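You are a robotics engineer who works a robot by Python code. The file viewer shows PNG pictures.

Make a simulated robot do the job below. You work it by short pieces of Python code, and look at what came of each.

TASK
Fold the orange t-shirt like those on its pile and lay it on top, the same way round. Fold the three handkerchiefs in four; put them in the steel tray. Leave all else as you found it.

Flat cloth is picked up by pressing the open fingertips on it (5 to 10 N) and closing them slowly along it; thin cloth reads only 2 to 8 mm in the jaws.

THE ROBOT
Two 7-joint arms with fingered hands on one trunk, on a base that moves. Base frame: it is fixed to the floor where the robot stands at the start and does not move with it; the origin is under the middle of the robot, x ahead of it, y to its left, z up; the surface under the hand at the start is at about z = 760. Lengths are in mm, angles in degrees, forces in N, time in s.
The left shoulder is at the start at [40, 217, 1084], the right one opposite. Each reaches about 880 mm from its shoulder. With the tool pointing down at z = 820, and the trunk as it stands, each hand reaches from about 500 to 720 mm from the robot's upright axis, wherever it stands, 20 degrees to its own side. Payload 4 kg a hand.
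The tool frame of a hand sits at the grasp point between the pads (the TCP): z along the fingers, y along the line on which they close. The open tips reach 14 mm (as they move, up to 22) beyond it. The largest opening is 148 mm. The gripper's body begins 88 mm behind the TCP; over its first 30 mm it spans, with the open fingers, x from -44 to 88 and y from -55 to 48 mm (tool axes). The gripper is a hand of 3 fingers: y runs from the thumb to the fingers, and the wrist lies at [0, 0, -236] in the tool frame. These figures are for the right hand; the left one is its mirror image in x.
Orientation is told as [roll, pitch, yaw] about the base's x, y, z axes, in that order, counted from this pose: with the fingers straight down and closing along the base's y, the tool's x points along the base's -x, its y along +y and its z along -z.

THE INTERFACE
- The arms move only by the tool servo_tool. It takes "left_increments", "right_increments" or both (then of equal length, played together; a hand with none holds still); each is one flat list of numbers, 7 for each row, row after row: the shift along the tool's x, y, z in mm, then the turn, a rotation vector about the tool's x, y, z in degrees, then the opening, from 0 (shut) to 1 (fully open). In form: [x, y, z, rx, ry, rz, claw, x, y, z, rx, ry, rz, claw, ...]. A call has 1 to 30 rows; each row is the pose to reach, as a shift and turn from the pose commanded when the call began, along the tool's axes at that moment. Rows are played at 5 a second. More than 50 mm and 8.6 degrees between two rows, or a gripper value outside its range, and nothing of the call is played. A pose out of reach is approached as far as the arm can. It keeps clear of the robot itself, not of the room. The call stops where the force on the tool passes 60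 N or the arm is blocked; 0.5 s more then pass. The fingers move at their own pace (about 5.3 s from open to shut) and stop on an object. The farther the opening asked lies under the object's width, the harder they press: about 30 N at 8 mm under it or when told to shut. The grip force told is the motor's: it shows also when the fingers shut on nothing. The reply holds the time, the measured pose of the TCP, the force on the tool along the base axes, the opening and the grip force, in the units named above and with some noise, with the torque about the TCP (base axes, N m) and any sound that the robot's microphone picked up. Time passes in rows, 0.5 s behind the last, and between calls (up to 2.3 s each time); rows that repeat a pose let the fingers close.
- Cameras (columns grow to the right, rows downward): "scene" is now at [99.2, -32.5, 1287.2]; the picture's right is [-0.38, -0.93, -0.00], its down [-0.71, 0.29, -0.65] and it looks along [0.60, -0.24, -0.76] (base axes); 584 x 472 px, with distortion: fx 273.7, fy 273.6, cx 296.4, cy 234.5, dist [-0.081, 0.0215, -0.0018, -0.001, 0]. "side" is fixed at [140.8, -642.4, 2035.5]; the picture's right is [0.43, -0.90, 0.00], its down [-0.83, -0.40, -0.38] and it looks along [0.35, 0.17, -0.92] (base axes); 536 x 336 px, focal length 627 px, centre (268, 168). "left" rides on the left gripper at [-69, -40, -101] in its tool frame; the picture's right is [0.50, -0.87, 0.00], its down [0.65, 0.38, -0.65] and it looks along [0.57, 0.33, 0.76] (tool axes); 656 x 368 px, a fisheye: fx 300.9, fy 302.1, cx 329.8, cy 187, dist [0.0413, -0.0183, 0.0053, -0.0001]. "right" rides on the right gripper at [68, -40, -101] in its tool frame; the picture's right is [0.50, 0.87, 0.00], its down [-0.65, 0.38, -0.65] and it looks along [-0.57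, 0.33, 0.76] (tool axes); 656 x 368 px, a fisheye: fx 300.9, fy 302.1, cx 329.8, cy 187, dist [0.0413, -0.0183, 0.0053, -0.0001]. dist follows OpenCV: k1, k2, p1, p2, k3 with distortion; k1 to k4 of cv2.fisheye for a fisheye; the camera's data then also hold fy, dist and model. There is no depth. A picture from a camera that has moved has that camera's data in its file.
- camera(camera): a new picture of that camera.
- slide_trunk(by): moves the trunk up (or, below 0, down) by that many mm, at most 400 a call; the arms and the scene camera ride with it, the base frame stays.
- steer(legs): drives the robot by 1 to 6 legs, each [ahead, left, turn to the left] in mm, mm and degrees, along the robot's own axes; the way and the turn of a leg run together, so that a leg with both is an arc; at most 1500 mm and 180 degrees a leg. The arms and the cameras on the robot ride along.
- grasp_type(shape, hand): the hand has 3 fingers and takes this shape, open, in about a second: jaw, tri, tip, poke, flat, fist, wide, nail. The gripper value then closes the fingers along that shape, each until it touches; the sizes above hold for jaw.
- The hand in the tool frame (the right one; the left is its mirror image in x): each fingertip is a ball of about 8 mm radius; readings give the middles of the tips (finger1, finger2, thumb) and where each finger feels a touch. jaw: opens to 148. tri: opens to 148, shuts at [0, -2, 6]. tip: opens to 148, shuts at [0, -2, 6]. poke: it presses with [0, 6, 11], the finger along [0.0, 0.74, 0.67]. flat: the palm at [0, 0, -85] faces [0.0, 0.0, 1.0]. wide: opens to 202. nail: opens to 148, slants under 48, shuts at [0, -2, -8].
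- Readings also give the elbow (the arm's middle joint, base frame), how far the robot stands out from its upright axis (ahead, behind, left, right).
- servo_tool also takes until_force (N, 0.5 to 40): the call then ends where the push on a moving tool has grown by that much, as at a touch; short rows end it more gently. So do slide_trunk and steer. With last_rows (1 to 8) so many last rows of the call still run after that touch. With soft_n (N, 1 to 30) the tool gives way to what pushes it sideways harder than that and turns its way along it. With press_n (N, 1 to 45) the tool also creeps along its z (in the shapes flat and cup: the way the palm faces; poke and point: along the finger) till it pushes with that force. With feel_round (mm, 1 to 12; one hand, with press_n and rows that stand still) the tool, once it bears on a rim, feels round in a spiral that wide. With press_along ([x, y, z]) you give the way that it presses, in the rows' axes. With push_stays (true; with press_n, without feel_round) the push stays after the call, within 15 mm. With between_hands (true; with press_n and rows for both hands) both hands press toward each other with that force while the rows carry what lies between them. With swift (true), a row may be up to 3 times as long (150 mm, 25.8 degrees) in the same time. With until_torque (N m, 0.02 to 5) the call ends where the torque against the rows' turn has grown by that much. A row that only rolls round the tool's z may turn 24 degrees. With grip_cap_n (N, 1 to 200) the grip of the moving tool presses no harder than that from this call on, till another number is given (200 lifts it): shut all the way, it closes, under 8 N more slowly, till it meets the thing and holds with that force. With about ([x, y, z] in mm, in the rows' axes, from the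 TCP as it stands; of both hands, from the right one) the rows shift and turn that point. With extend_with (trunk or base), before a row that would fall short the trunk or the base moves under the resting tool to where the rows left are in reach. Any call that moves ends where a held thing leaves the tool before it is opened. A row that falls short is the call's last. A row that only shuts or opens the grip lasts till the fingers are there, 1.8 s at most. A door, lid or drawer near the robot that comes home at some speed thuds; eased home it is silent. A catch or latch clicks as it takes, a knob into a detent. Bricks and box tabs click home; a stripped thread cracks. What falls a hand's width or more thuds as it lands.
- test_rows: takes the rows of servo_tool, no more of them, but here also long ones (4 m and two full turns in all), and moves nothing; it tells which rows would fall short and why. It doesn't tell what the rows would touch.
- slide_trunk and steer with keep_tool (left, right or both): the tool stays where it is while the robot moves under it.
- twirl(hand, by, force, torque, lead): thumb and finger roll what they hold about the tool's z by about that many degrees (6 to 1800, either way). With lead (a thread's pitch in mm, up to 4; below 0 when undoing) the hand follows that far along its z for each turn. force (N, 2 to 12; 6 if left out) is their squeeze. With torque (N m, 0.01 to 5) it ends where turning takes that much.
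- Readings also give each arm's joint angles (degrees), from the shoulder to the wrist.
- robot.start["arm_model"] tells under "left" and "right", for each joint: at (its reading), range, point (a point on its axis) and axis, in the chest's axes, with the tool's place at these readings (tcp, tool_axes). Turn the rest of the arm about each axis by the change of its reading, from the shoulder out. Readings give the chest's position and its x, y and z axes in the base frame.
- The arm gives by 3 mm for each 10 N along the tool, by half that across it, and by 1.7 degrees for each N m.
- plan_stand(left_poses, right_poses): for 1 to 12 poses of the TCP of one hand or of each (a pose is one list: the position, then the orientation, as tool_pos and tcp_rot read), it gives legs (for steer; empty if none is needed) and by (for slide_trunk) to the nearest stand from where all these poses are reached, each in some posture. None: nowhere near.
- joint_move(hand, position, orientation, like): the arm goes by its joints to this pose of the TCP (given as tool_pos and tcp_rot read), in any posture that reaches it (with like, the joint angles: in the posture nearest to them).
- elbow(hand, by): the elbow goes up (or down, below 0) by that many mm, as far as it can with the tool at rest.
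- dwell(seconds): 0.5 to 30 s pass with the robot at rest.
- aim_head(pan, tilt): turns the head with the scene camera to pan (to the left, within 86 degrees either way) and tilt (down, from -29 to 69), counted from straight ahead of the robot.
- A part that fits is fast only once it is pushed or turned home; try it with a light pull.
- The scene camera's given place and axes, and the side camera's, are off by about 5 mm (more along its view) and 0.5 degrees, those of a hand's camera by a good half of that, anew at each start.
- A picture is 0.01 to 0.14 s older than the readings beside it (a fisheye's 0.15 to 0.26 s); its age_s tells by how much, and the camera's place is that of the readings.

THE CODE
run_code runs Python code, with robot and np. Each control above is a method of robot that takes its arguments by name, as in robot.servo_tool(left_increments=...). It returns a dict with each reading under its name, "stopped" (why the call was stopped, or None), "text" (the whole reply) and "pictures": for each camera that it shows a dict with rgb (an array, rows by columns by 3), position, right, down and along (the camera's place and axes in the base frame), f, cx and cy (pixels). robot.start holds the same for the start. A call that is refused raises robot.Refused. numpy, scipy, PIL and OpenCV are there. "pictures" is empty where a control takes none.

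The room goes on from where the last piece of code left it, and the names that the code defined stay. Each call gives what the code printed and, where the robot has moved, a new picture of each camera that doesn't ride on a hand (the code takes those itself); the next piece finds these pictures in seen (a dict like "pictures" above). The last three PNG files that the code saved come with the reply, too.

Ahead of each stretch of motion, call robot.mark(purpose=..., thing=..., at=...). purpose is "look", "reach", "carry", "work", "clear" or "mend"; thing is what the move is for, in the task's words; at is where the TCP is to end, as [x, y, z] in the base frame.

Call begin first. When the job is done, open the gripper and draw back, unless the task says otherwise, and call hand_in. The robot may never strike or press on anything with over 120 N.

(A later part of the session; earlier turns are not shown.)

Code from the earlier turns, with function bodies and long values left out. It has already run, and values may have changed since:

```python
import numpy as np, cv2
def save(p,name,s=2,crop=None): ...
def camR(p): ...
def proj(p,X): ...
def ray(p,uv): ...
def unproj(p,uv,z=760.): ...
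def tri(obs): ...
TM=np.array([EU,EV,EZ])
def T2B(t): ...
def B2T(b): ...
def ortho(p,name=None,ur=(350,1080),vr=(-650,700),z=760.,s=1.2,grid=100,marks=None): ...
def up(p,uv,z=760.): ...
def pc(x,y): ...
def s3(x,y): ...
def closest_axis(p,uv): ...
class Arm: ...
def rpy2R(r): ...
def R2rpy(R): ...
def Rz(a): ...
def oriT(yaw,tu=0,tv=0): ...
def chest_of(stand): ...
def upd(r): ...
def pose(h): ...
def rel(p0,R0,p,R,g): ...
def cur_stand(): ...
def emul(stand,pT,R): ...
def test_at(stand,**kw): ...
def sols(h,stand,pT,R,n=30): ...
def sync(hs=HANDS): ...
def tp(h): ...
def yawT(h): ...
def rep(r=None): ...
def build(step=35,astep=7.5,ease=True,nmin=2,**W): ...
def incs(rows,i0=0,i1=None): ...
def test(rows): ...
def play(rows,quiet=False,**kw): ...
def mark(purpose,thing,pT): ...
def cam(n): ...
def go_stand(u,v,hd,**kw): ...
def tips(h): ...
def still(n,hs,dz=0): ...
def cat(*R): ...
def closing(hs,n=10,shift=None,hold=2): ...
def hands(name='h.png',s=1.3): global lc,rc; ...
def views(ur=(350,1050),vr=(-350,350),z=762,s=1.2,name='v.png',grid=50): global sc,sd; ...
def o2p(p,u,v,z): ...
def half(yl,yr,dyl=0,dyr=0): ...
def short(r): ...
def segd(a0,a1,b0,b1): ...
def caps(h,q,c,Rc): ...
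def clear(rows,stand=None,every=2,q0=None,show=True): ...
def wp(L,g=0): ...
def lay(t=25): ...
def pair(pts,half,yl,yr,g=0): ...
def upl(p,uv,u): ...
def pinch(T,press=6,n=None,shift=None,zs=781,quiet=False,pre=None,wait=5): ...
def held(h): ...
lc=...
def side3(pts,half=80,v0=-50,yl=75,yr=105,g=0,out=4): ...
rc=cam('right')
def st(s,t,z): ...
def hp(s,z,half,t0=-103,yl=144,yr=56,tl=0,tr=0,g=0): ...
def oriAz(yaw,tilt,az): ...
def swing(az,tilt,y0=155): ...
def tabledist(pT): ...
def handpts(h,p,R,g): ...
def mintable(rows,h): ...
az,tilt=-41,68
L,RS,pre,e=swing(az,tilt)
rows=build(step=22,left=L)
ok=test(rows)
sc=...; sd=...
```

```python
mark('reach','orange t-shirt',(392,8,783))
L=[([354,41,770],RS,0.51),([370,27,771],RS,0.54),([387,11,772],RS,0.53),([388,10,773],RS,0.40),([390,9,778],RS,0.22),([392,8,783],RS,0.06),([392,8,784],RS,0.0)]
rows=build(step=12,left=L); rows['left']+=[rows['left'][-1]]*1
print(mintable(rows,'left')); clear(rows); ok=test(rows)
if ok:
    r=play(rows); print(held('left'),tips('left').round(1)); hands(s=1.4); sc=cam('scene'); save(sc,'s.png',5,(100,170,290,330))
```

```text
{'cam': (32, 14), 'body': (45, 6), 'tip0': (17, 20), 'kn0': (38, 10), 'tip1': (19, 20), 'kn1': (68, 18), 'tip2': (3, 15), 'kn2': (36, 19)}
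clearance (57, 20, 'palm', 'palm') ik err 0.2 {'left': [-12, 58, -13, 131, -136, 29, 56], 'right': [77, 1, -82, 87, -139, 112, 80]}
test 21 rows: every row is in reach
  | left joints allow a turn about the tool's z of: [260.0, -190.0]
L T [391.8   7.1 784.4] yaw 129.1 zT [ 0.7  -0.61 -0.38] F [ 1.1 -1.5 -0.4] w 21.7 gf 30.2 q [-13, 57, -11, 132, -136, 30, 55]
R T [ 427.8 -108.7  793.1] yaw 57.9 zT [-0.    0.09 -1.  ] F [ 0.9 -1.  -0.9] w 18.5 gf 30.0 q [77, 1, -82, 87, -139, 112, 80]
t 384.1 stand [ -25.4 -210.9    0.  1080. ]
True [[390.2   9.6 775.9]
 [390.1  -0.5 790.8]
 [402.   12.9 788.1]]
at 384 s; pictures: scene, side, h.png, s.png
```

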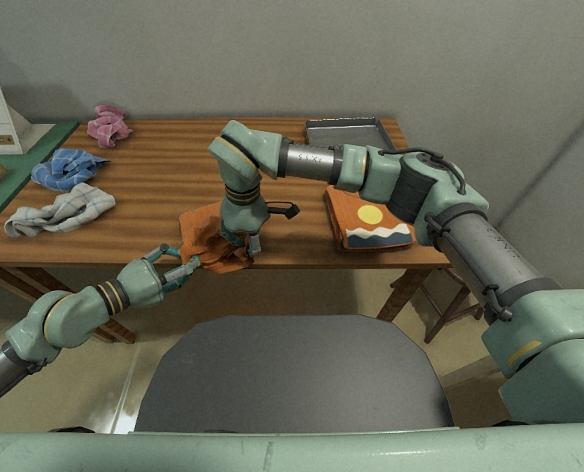

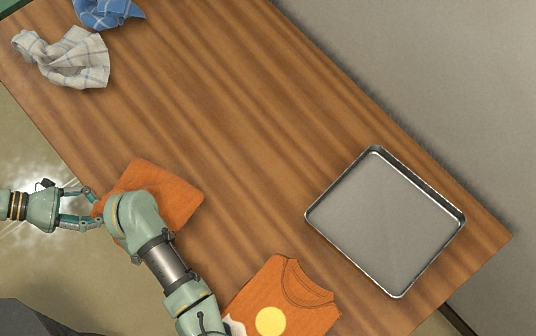

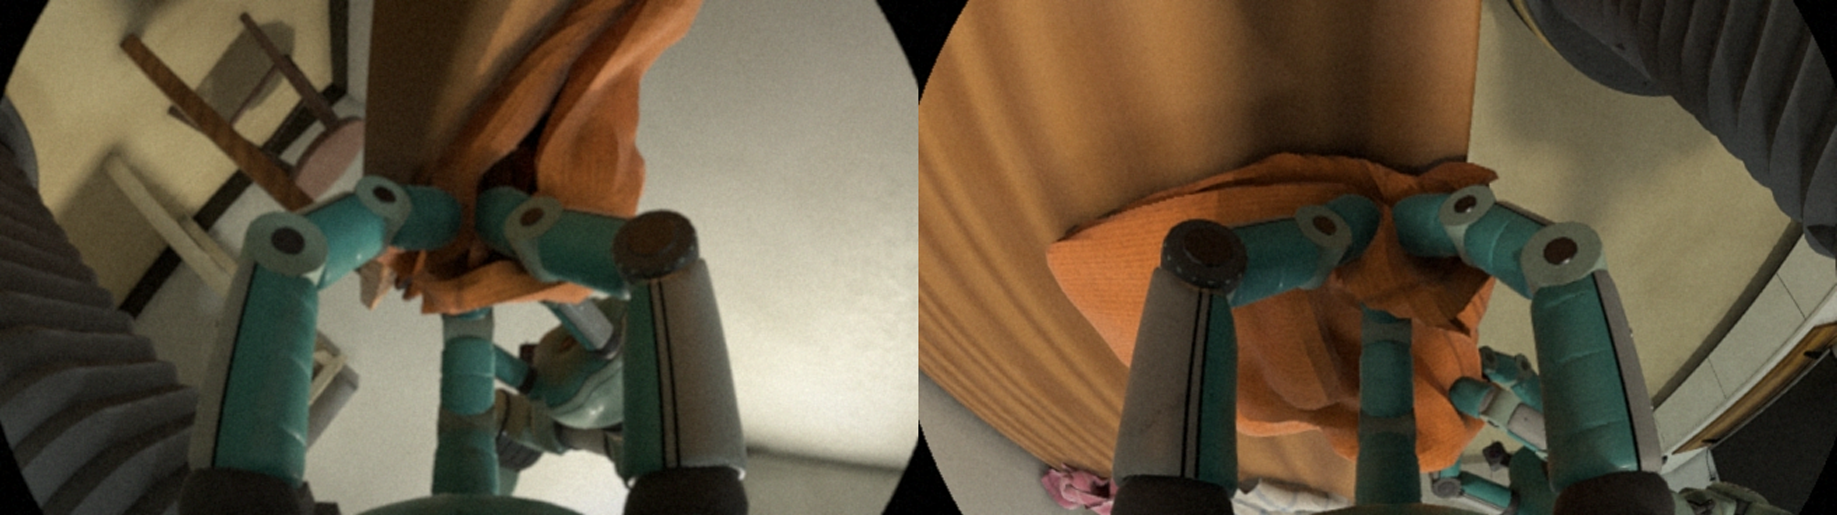

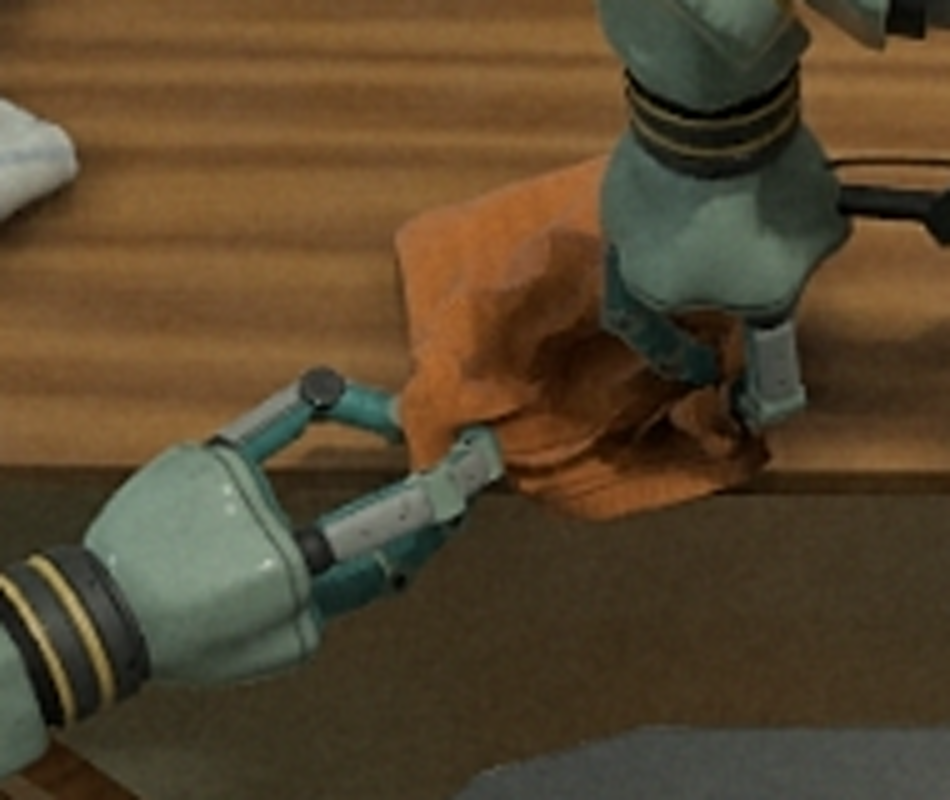

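```python
mark('carry','orange t-shirt',(520,-125,975))
L=[([408,10,805],oriAz(114,64,-42),0),([450,17,850],oriAz(117,50,-48),0),([495,16,910],oriAz(122,32,-62),0),([508,-4,975],oriAz(126,16,-88),0)]
R_=[([438,-108,807],oriT(58,0,5),0),([478,-103,850],oriT(58,0,5),0),([518,-105,910],oriT(58,0,5),0),([520,-126,975],oriT(58,0,5),0)]
rows=build(step=22,astep=5,left=L,right=R_); clear(rows); ok=test(rows)
if ok:
    r=play(rows); print(held('left'),held('right')); hands(s=1.4); sc=cam('scene'); save(sc,'s.png',4,(120,90,340,300))
```

```text
clearance (31, 14, 'palm', 'palm') ik err 0.5 {'left': [89, 40, -64, 87, -128, 129, 40], 'right': [99, -3, -80, 58, -127, 122, 53]}
test 15 rows: every row is in reach
  | left joints allow a turn about the tool's z of: [220.0, -150.0]
  | right joints allow a turn about the tool's z of: [130.0, -230.0]
L T [508.1  -4.6 976.5] yaw 125.0 zT [ 0.01 -0.27 -0.96] F [-0.7 -0.1 -1.4] w 20.6 gf 30.0 q [89, 41, -64, 89, -127, 129, 41]
R T [ 519.2 -127.4  975.1] yaw 58.0 zT [-0.    0.09 -1.  ] F [ 0.7 -1.2 -1.3] w 18.4 gf 30.0 q [100, -3, -81, 60, -125, 122, 55]
t 388.6 stand [ -25.4 -210.9    0.  1079.6]
True True
at 389 s; pictures: scene, side, h.png, s.png
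```

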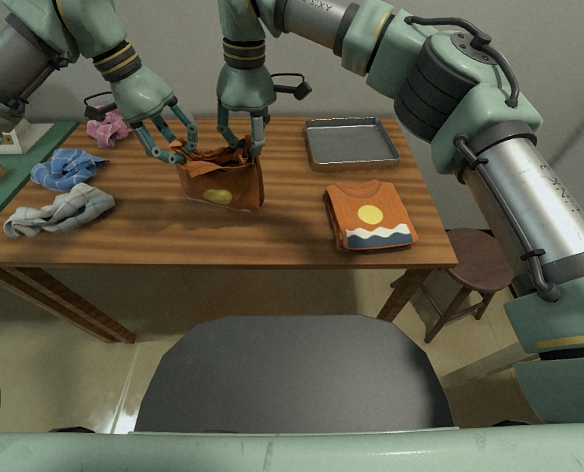

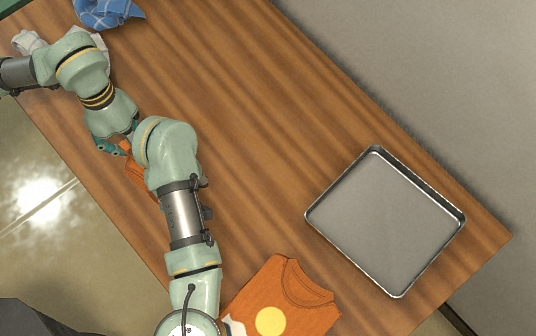

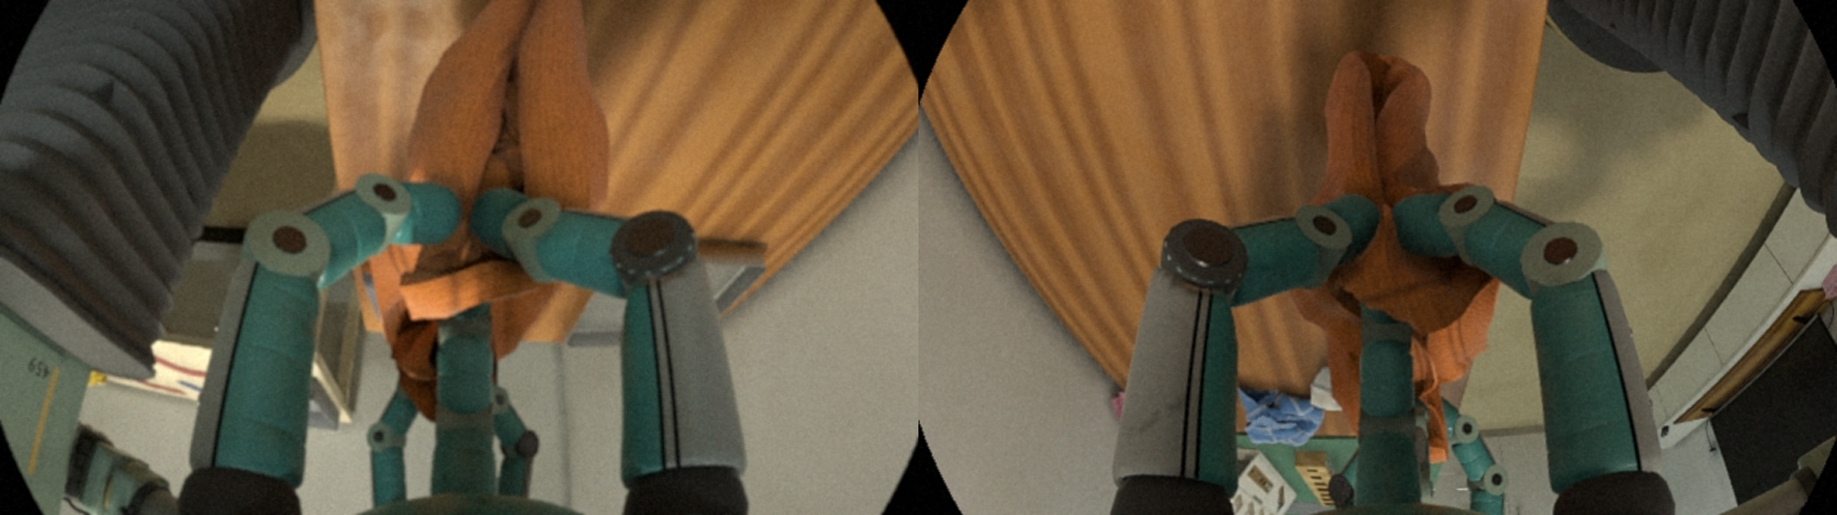

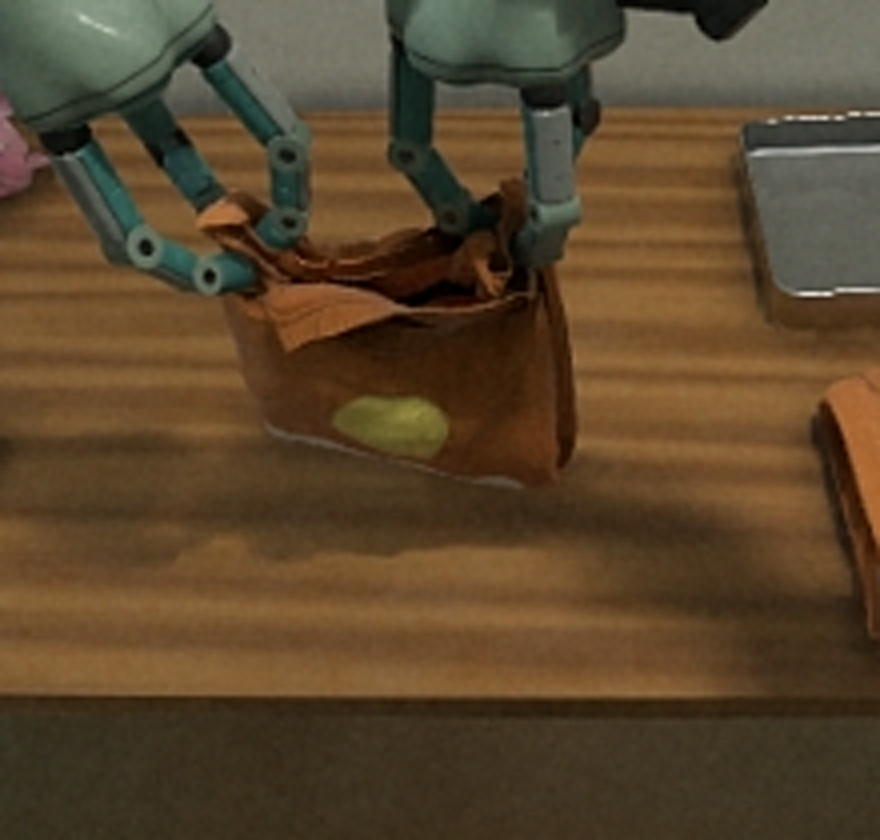

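```python
p,e=tri([(rc,(335,42)),(sc,(258.75,211.25))]); print('BR',B2T(p).round(0),e)
def onplane_u(c,uv,u):
    o=B2T(c['position']); q=up(c,uv,760)[0]; d=q-o; return (o+d*(u-o[0])/d[0]).round(0)
for nm,uv in (('BL',(187,197)),('BR',(258.75,211.25)),('sun',(218.5,196.5)),('collar tipL',(192.5,177.5))):
    print(nm,[onplane_u(sc,uv,u).tolist() for u in (480,495,510)])
sd=cam('side')
save(np.hstack([ortho(sc,None,(380,700),(-540,-240),792,2.6,20),ortho(sd,None,(380,700),(-540,-240),792,2.6,20)]),'o.png',1)
```

```text
BR [ 514. -123.  802.] [1.4, 1.4]
BL [[480.0, 15.0, 885.0], [495.0, 24.0, 870.0], [510.0, 32.0, 855.0]]
BR [[480.0, -129.0, 841.0], [495.0, -126.0, 824.0], [510.0, -123.0, 808.0]]
sun [[480.0, -51.0, 885.0], [495.0, -45.0, 871.0], [510.0, -39.0, 856.0]]
collar tipL [[480.0, -12.0, 937.0], [495.0, -4.0, 924.0], [510.0, 3.0, 911.0]]
at 389 s; pictures: o.png
```

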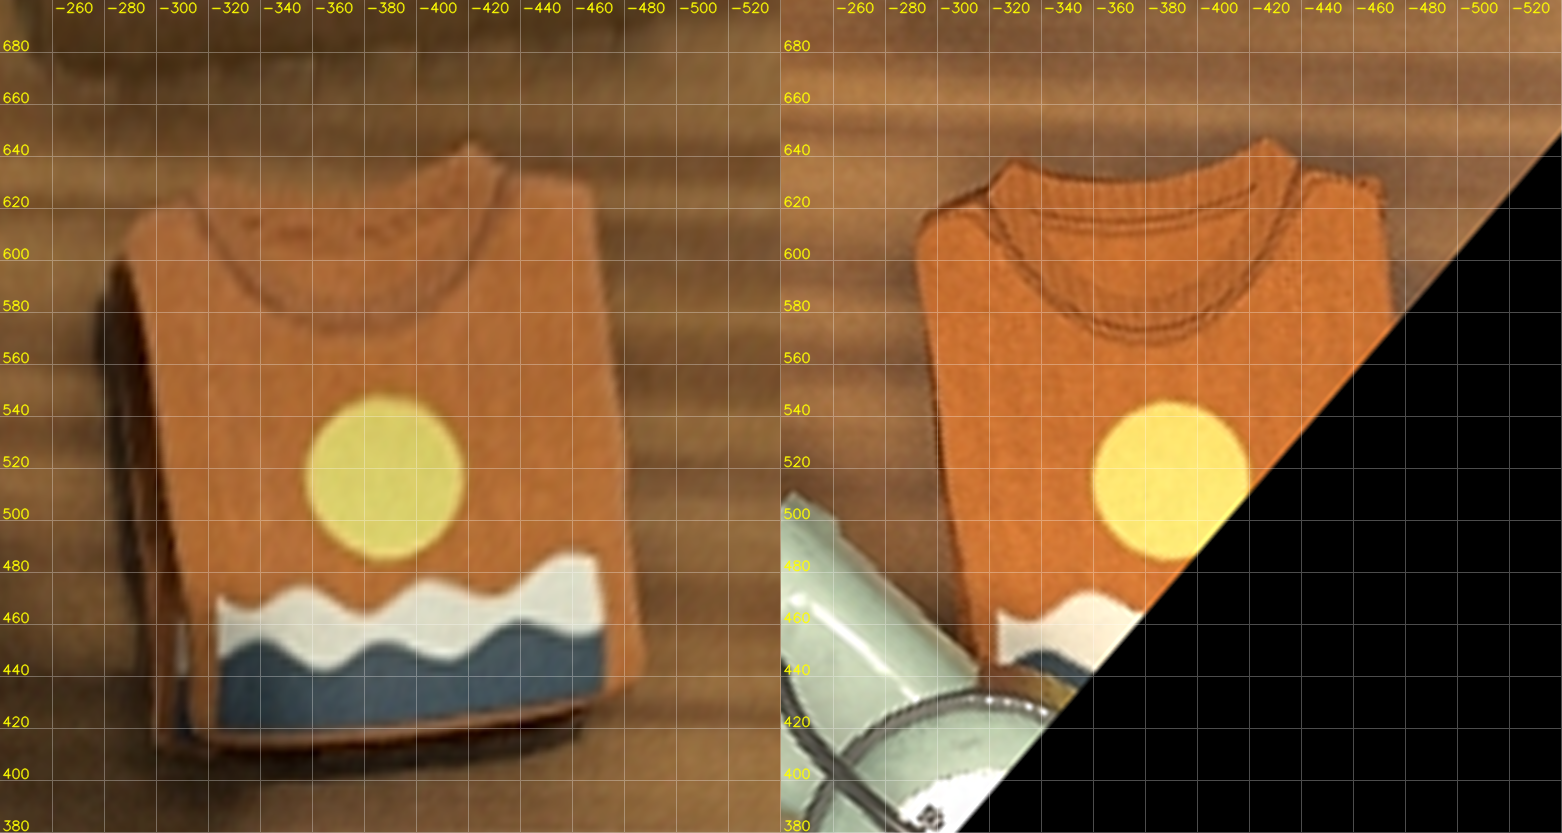

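```python
def lay(u,v,z,th,tu,half=61,tvl=-12):
    n=np.array([-np.sin(np.radians(th)),np.cos(np.radians(th)),0]); c=np.array([u,v,z],float)
    return (c+half*n,oriT(121+th,tu,tvl),0),(c-half*n,oriT(52+th,tu,5),0)
P=[lay(520,-320,995,7,0,tvl=-14),lay(440,-405,995,10,2),lay(424,-422,980,12,2),lay(450,-418,948,12,0),lay(505,-408,895,12,-6),lay(560,-398,845,12,-13),lay(588,-392,822,12,-17)]
t=short(test_at((30,-395,0,1080),left=[p[0][:2] for p in P],right=[p[1][:2] for p in P])); print(t)
if 'every' in t:
    mark('carry','orange t-shirt',P[-1][1][0])
    r=go_stand(30,-395,0)
    rows=build(step=26,left=[p[0] for p in P[:4]],right=[p[1] for p in P[:4]]); clear(rows)
    rows=build(step=26,left=[p[0] for p in P[:3]],right=[p[1] for p in P[:3]]); ok=test(rows)
    if ok:
        r=play(rows); print(held('left'),held('right')); hands(s=1.4); sc=cam('scene'); save(sc,'s.png',4,(190,130,410,340))
```

```text
every row is in reach
L T [ 562.6 -186.7  976.2] yaw 125.1 zT [ 0.01 -0.28 -0.96] F [-0.6 -0.5  0.1] w 20.6 gf 29.7 q [89, 41, -64, 89, -127, 129, 41]
R T [ 574.5 -308.9  975.4] yaw 58.0 zT [-0.    0.08 -1.  ] F [ 0.2 -1.1 -1.6] w 18.4 gf 30.2 q [100, -3, -81, 60, -125, 122, 55]
t 391.7 stand [  29.4 -395.2    0.1 1079.6]
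clearance (27, 8, 'palm', 'palm') ik err 0.1 {'left': [82, 21, -60, 115, -136, 135, 85], 'right': [93, 29, -75, 111, -124, 124, 66]}
test 12 rows: every row is in reach
  | left joints allow a turn about the tool's z of: [280.0, -100.0]
  | right joints allow a turn about the tool's z of: [120.0, -250.0]
L T [ 411.7 -362.5  979.8] yaw 132.3 zT [ 0.03 -0.21 -0.98] F [-0.5 -0.6 -0.3] w 20.6 gf 30.1 q [86, 21, -58, 120, -133, 136, 91]
R T [ 436.4 -483.2  979.6] yaw 64.0 zT [ 0.03  0.09 -1.  ] F [ 0.5 -1.2 -1.4] w 18.4 gf 30.3 q [97, 30, -71, 117, -122, 127, 71]
t 395.5 stand [  29.3 -395.1    0.1 1081.1]
True True
at 396 s; pictures: scene, side, h.png, s.png
```

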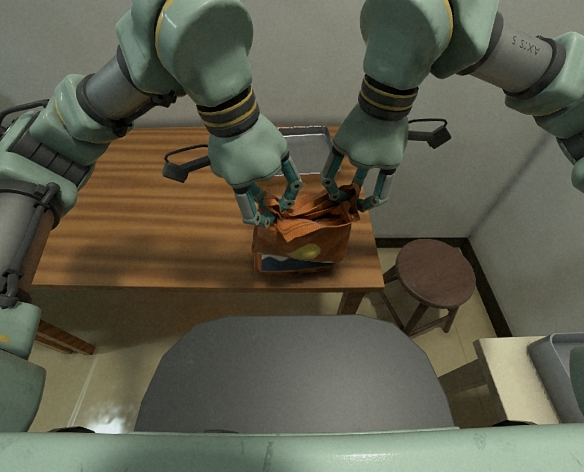

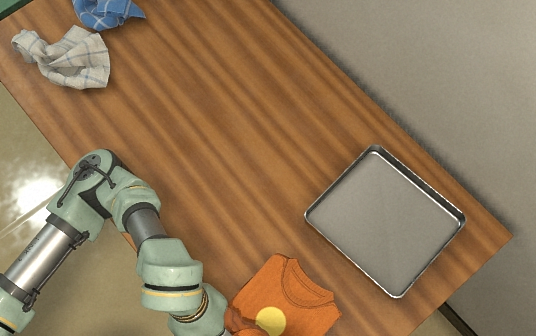

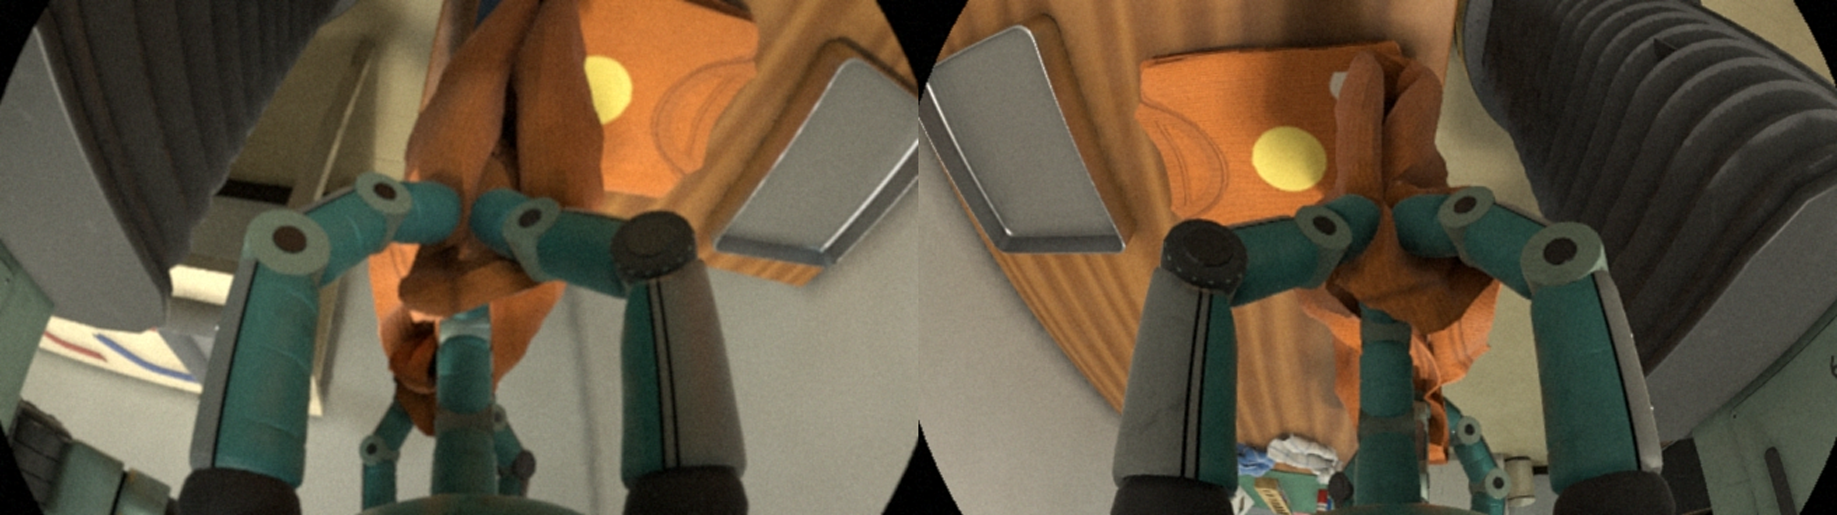

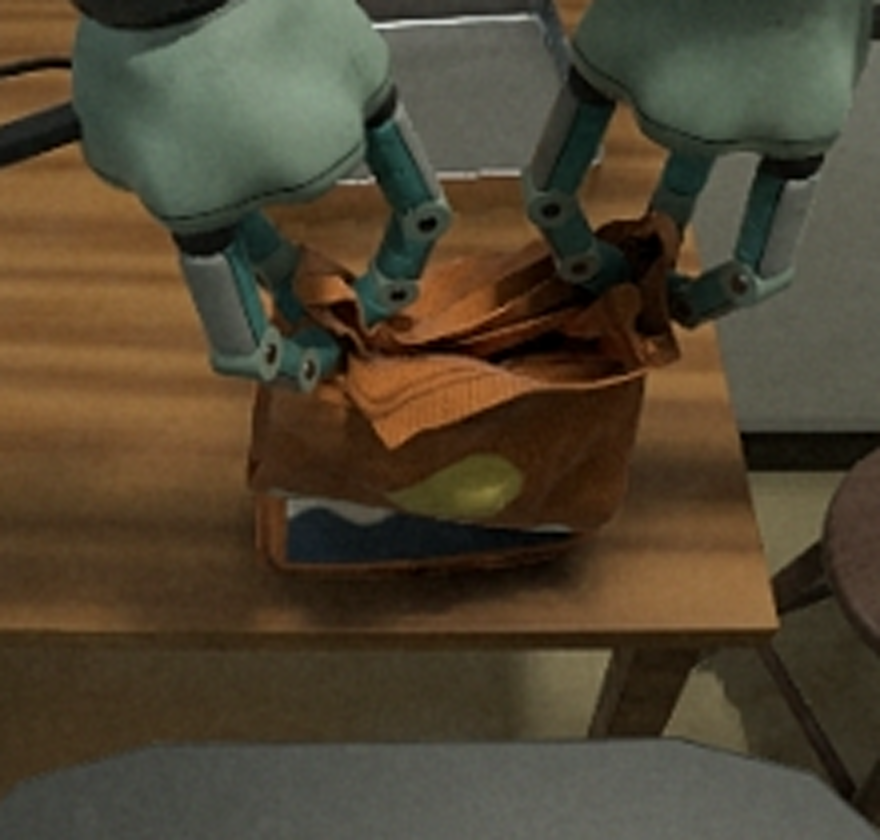

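```python
def lay2(u,v,z,th,tu,dzl=0,half=61):
    a,b=lay(u,v,z,th,tu,half); return (a[0]+[0,0,dzl],a[1],0),b
P=[lay2(432,-419,960,12,1,-14),lay2(462,-413,930,12,-1,-18),lay2(510,-405,885,12,-6,-12),lay2(558,-397,845,12,-13,-4),lay2(586,-392,826,12,-17)]
mark('carry','orange t-shirt',P[-1][1][0])
rows=build(step=18,left=[p[0] for p in P],right=[p[1] for p in P]); clear(rows); ok=test(rows)
if ok:
    r=play(rows); print(held('left'),held('right')); hands(s=1.4); sc=cam('scene'); sd=cam('side')
    save(np.hstack([ortho(sc,None,(380,700),(-540,-240),805,2.6,20),ortho(sd,None,(380,700),(-540,-240),805,2.6,20)]),'o.png',1)
```

```text
clearance (27, 14, 'palm', 'palm') ik err 0.3 {'left': [79, 15, -74, 62, -128, 124, 47], 'right': [87, 7, -90, 47, -118, 121, 25]}
test 16 rows: every row is in reach
  | left joints allow a turn about the tool's z of: [220.0, -140.0]
  | right joints allow a turn about the tool's z of: [160.0, -200.0]
L T [ 573.6 -331.9  825.9] yaw 133.7 zT [-0.29 -0.21 -0.93] F [-1.4  0.5 -0.8] w 20.3 gf 30.1 q [80, 16, -74, 64, -127, 123, 49]
R T [ 599.2 -452.5  826. ] yaw 63.5 zT [-0.29  0.09 -0.95] F [-0.2  0.1 -0.1] w 18.0 gf 30.0 q [87, 8, -90, 50, -118, 120, 28]
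t 400.4 stand [  29.3 -395.1    0.1 1081.1]
True True
at 402 s; pictures: scene, side, h.png, o.png
```

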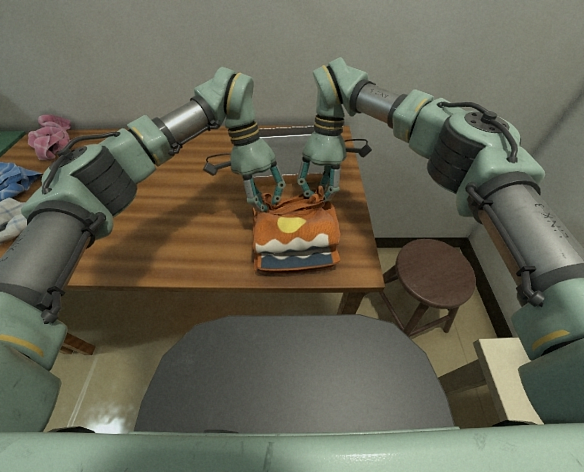

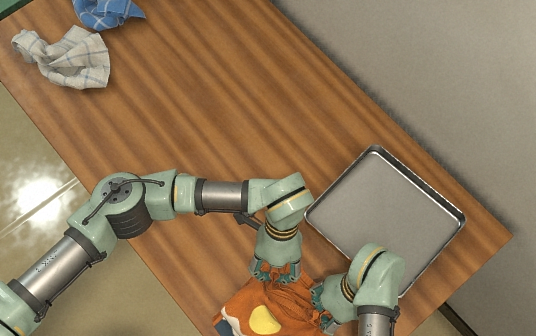

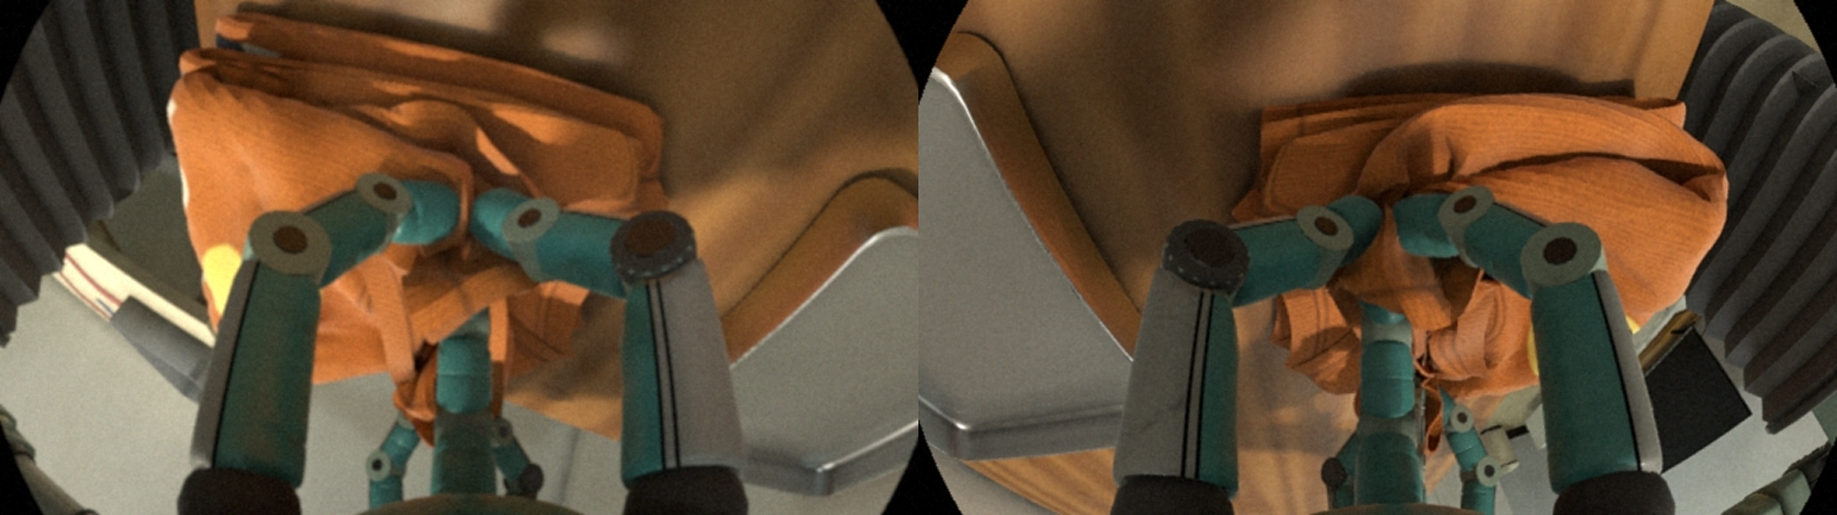

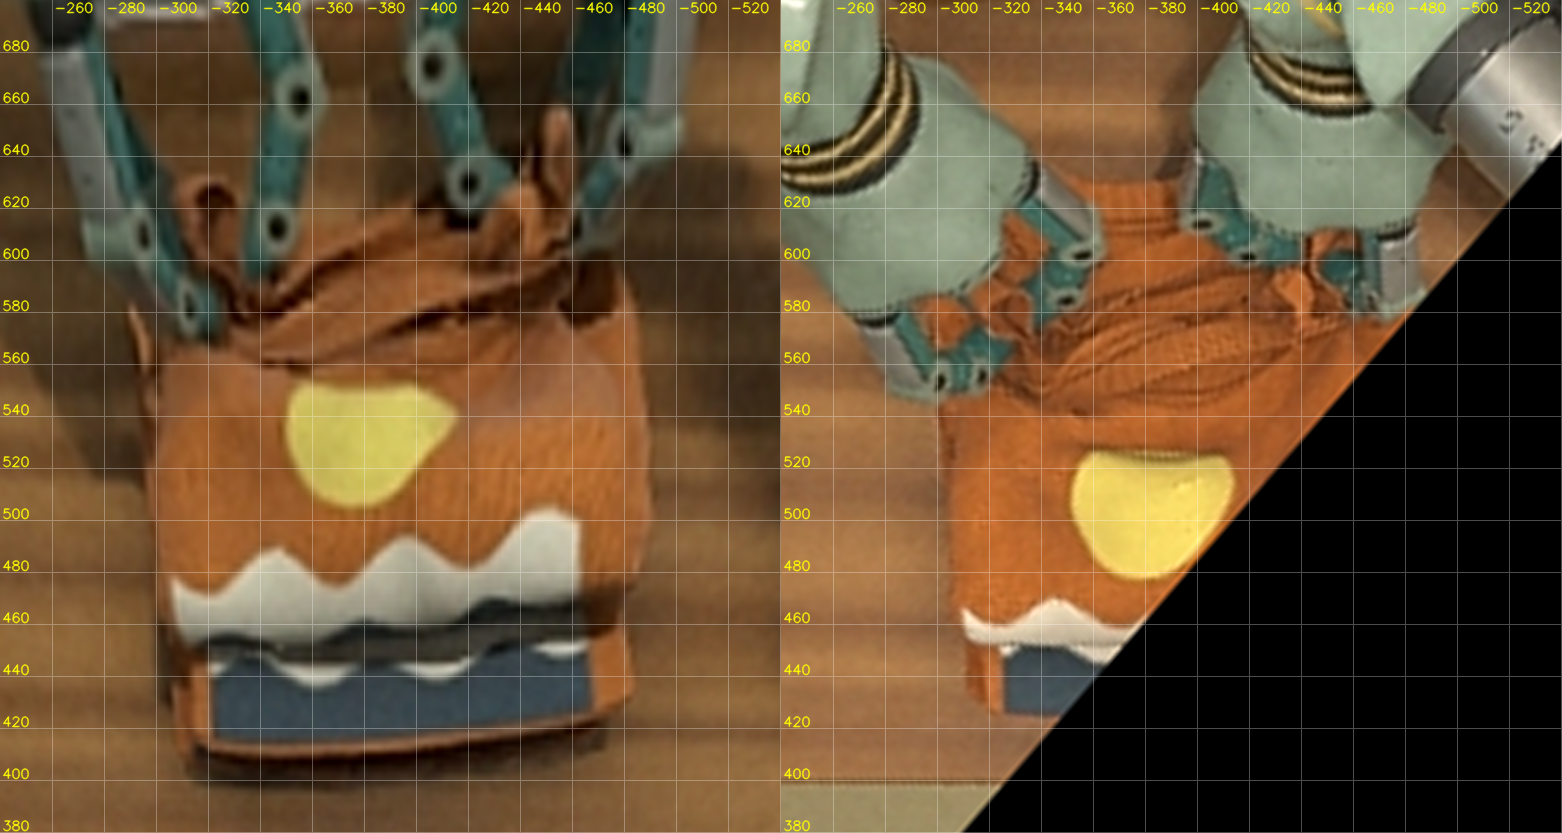

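```python
mark('clear','orange t-shirt',(660,-462,862))
def lr(ul,vl,zl,ur,vr,zr,tu,g,tvl=-10): return ([ul,vl,zl],oriT(133,tu,tvl),g),([ur,vr,zr],oriT(64,tu,5),g)
P=[lr(575,-330,821,598,-455,821,-19,0),lr(577,-329,821,600,-456,821,-19,0.12),lr(592,-325,823,614,-457,823,-15,0.22),lr(622,-318,828,642,-458,828,-8,0.24),lr(645,-310,848,662,-460,848,-2,0.24),lr(645,-300,875,662,-468,875,0,0.2)]
rows=build(step=12,left=[p[0] for p in P],right=[p[1] for p in P]); clear(rows); ok=test(rows)
if ok:
    r=play(rows); hands(s=1.4); sc=cam('scene'); sd=cam('side')
    save(np.hstack([ortho(sc,None,(380,700),(-540,-240),812,2.6,20),ortho(sd,None,(380,700),(-540,-240),812,2.6,20)]),'o.png',1)
```

```text
clearance (30, 0, 'palm', 'palm') ik err 0.5 {'left': [85, 18, -74, 63, -132, 116, 49], 'right': [92, 11, -87, 52, -122, 110, 32]}
test 16 rows: every row is in reach
  | left joints allow a turn about the tool's z of: [230.0, -140.0]
  | right joints allow a turn about the tool's z of: [150.0, -200.0]
L T [ 644.9 -299.9  874.4] yaw 132.3 zT [-0.   -0.17 -0.99] F [-1.1 -0.  -0.3] w 30.8 gf 0.1 q [86, 19, -74, 65, -131, 115, 50]
R T [ 662.5 -468.   874.7] yaw 64.3 zT [ 0.    0.09 -1.  ] F [ 0.2 -1.4 -1.3] w 30.4 gf 0.1 q [92, 12, -87, 54, -122, 109, 33]
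t 406.6 stand [  29.3 -395.1    0.1 1081.1]
at 407 s; pictures: scene, side, h.png, o.png
```

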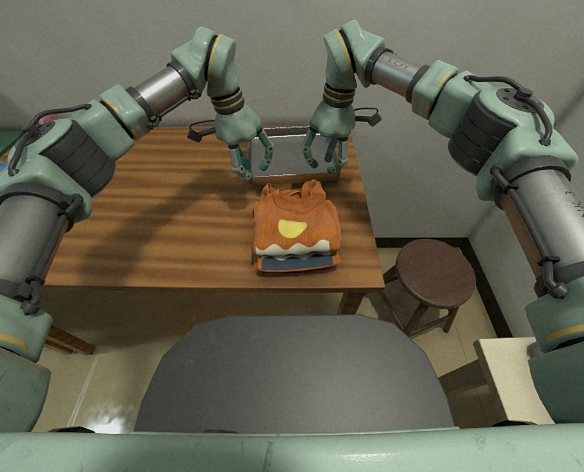

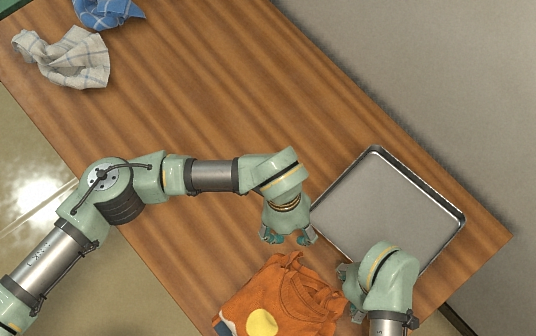

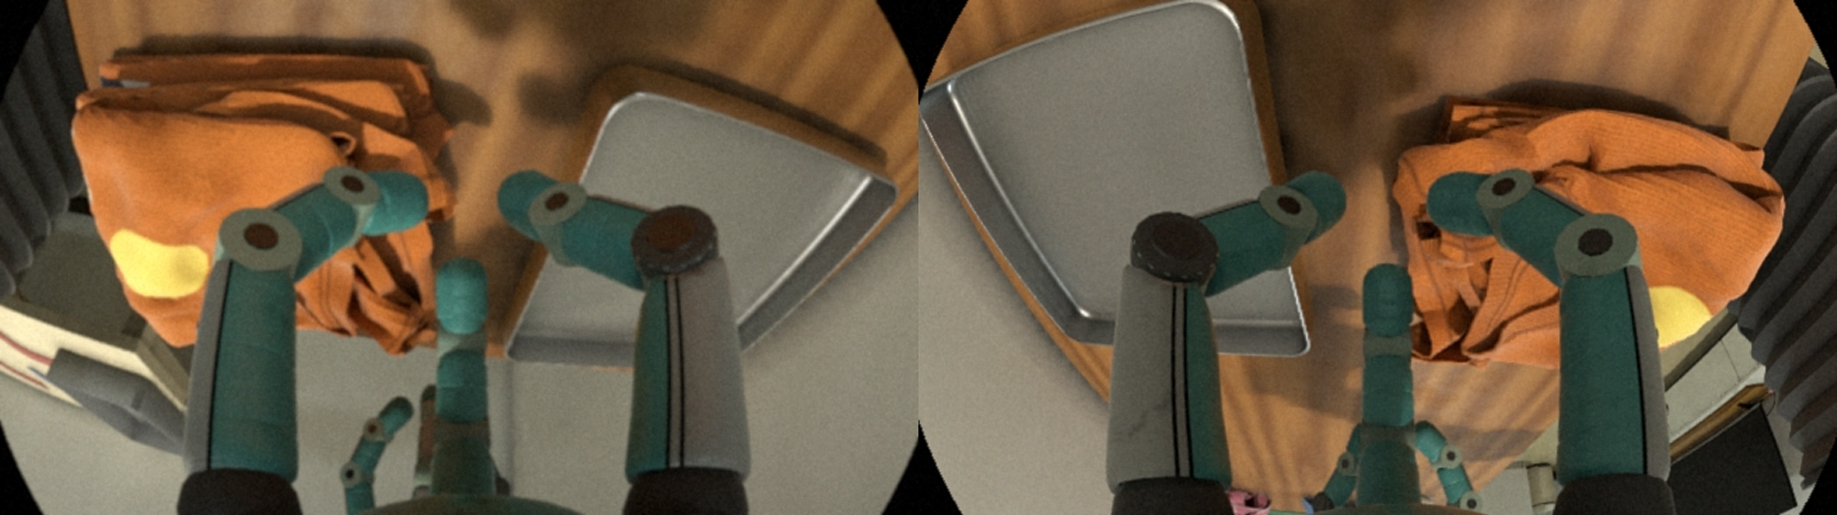

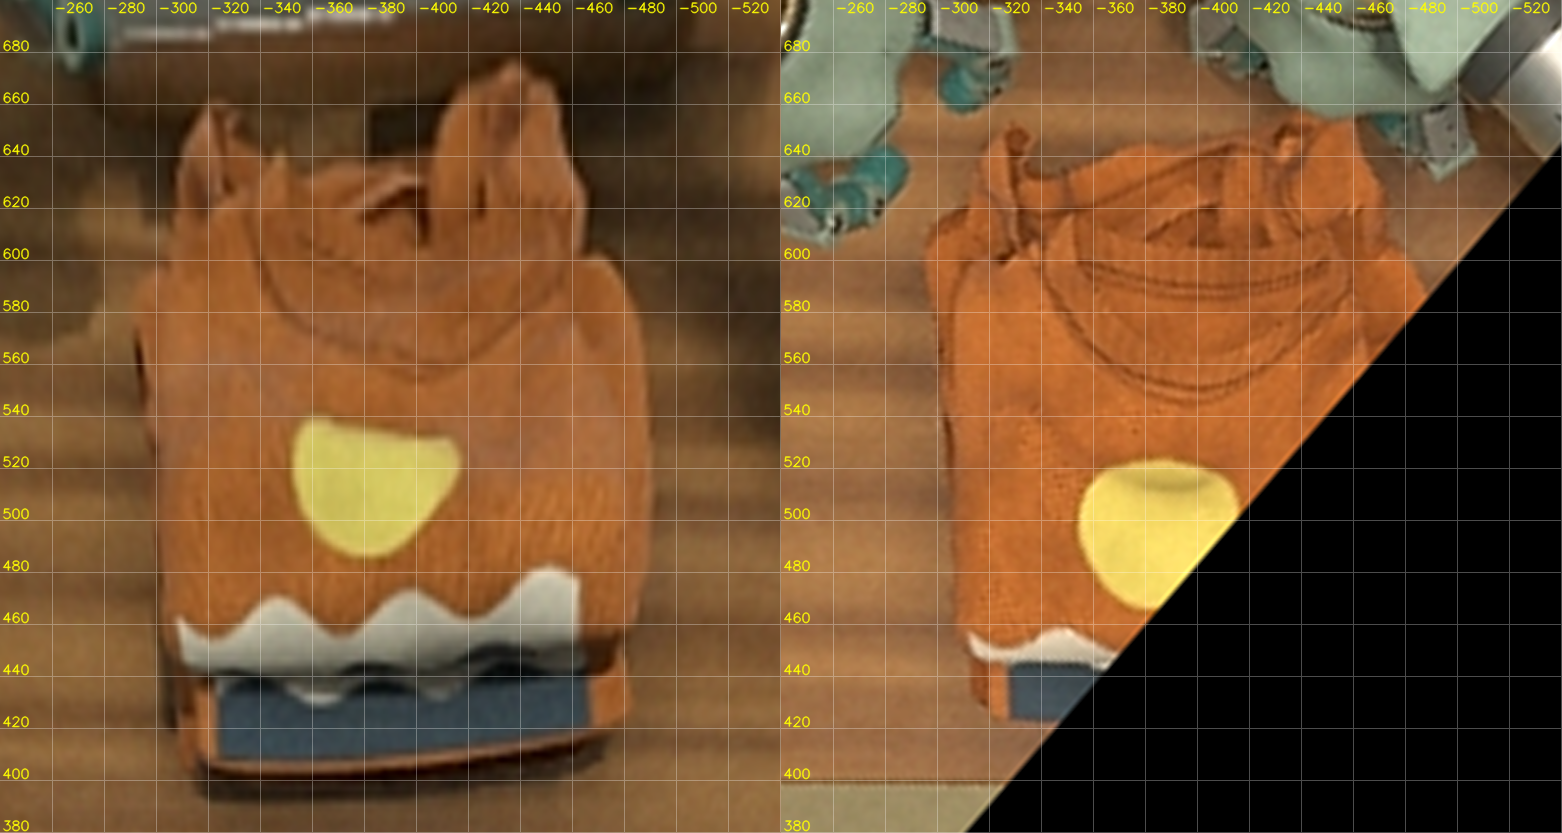

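```python
def tri_o(items,z):
    L=[(c,np.ravel(proj(c,T2B([u,v,z])))) for c,(u,v) in items]
    p,e=tri(L); return B2T(p).round(0),e
print('sun bottom',tri_o([(sc,(486,-380)),(sd,(466,-383))],812))
print('sun left',tri_o([(sc,(520,-353)),(sd,(497,-354))],812))
print('wave peak',tri_o([(sc,(470,-347)),(sd,(458,-346))],812))
print('white L',tri_o([(sc,(462,-308)),(sd,(457,-312))],812))
print('collar bottom',tri_o([(sc,(554,-402)),(sd,(546,-399))],812))
print('collar tipL',tri_o([(sc,(642,-347)),(sd,(617,-352))],812))
print('hem L',tri_o([(sc,(660,-322)),(sd,(650,-331))],812))
print('hem R',tri_o([(sc,(676,-437)),(sd,(655,-452))],812))
save(lc,'l.png',4,(30,10,360,270)); save(rc,'r.png',4,(320,50,650,280)); save(sc,'s.png',8,(240,165,355,285))
```

```text
sun bottom (array([ 465., -384.,  840.]), [2.8, 2.8])
sun left (array([ 494., -357.,  843.]), [1.4, 1.4])
wave peak (array([ 457., -349.,  830.]), [0.0, 0.0])
white L (array([ 457., -311.,  819.]), [2.0, 2.0])
collar bottom (array([ 544., -401.,  823.]), [0.8, 0.8])
collar tipL (array([ 612., -353.,  839.]), [3.1, 3.1])
hem L (array([ 648., -328.,  822.]), [4.5, 4.5])
hem R (array([ 653., -444.,  830.]), [9.1, 9.1])
at 407 s; pictures: l.png, r.png, s.png
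```

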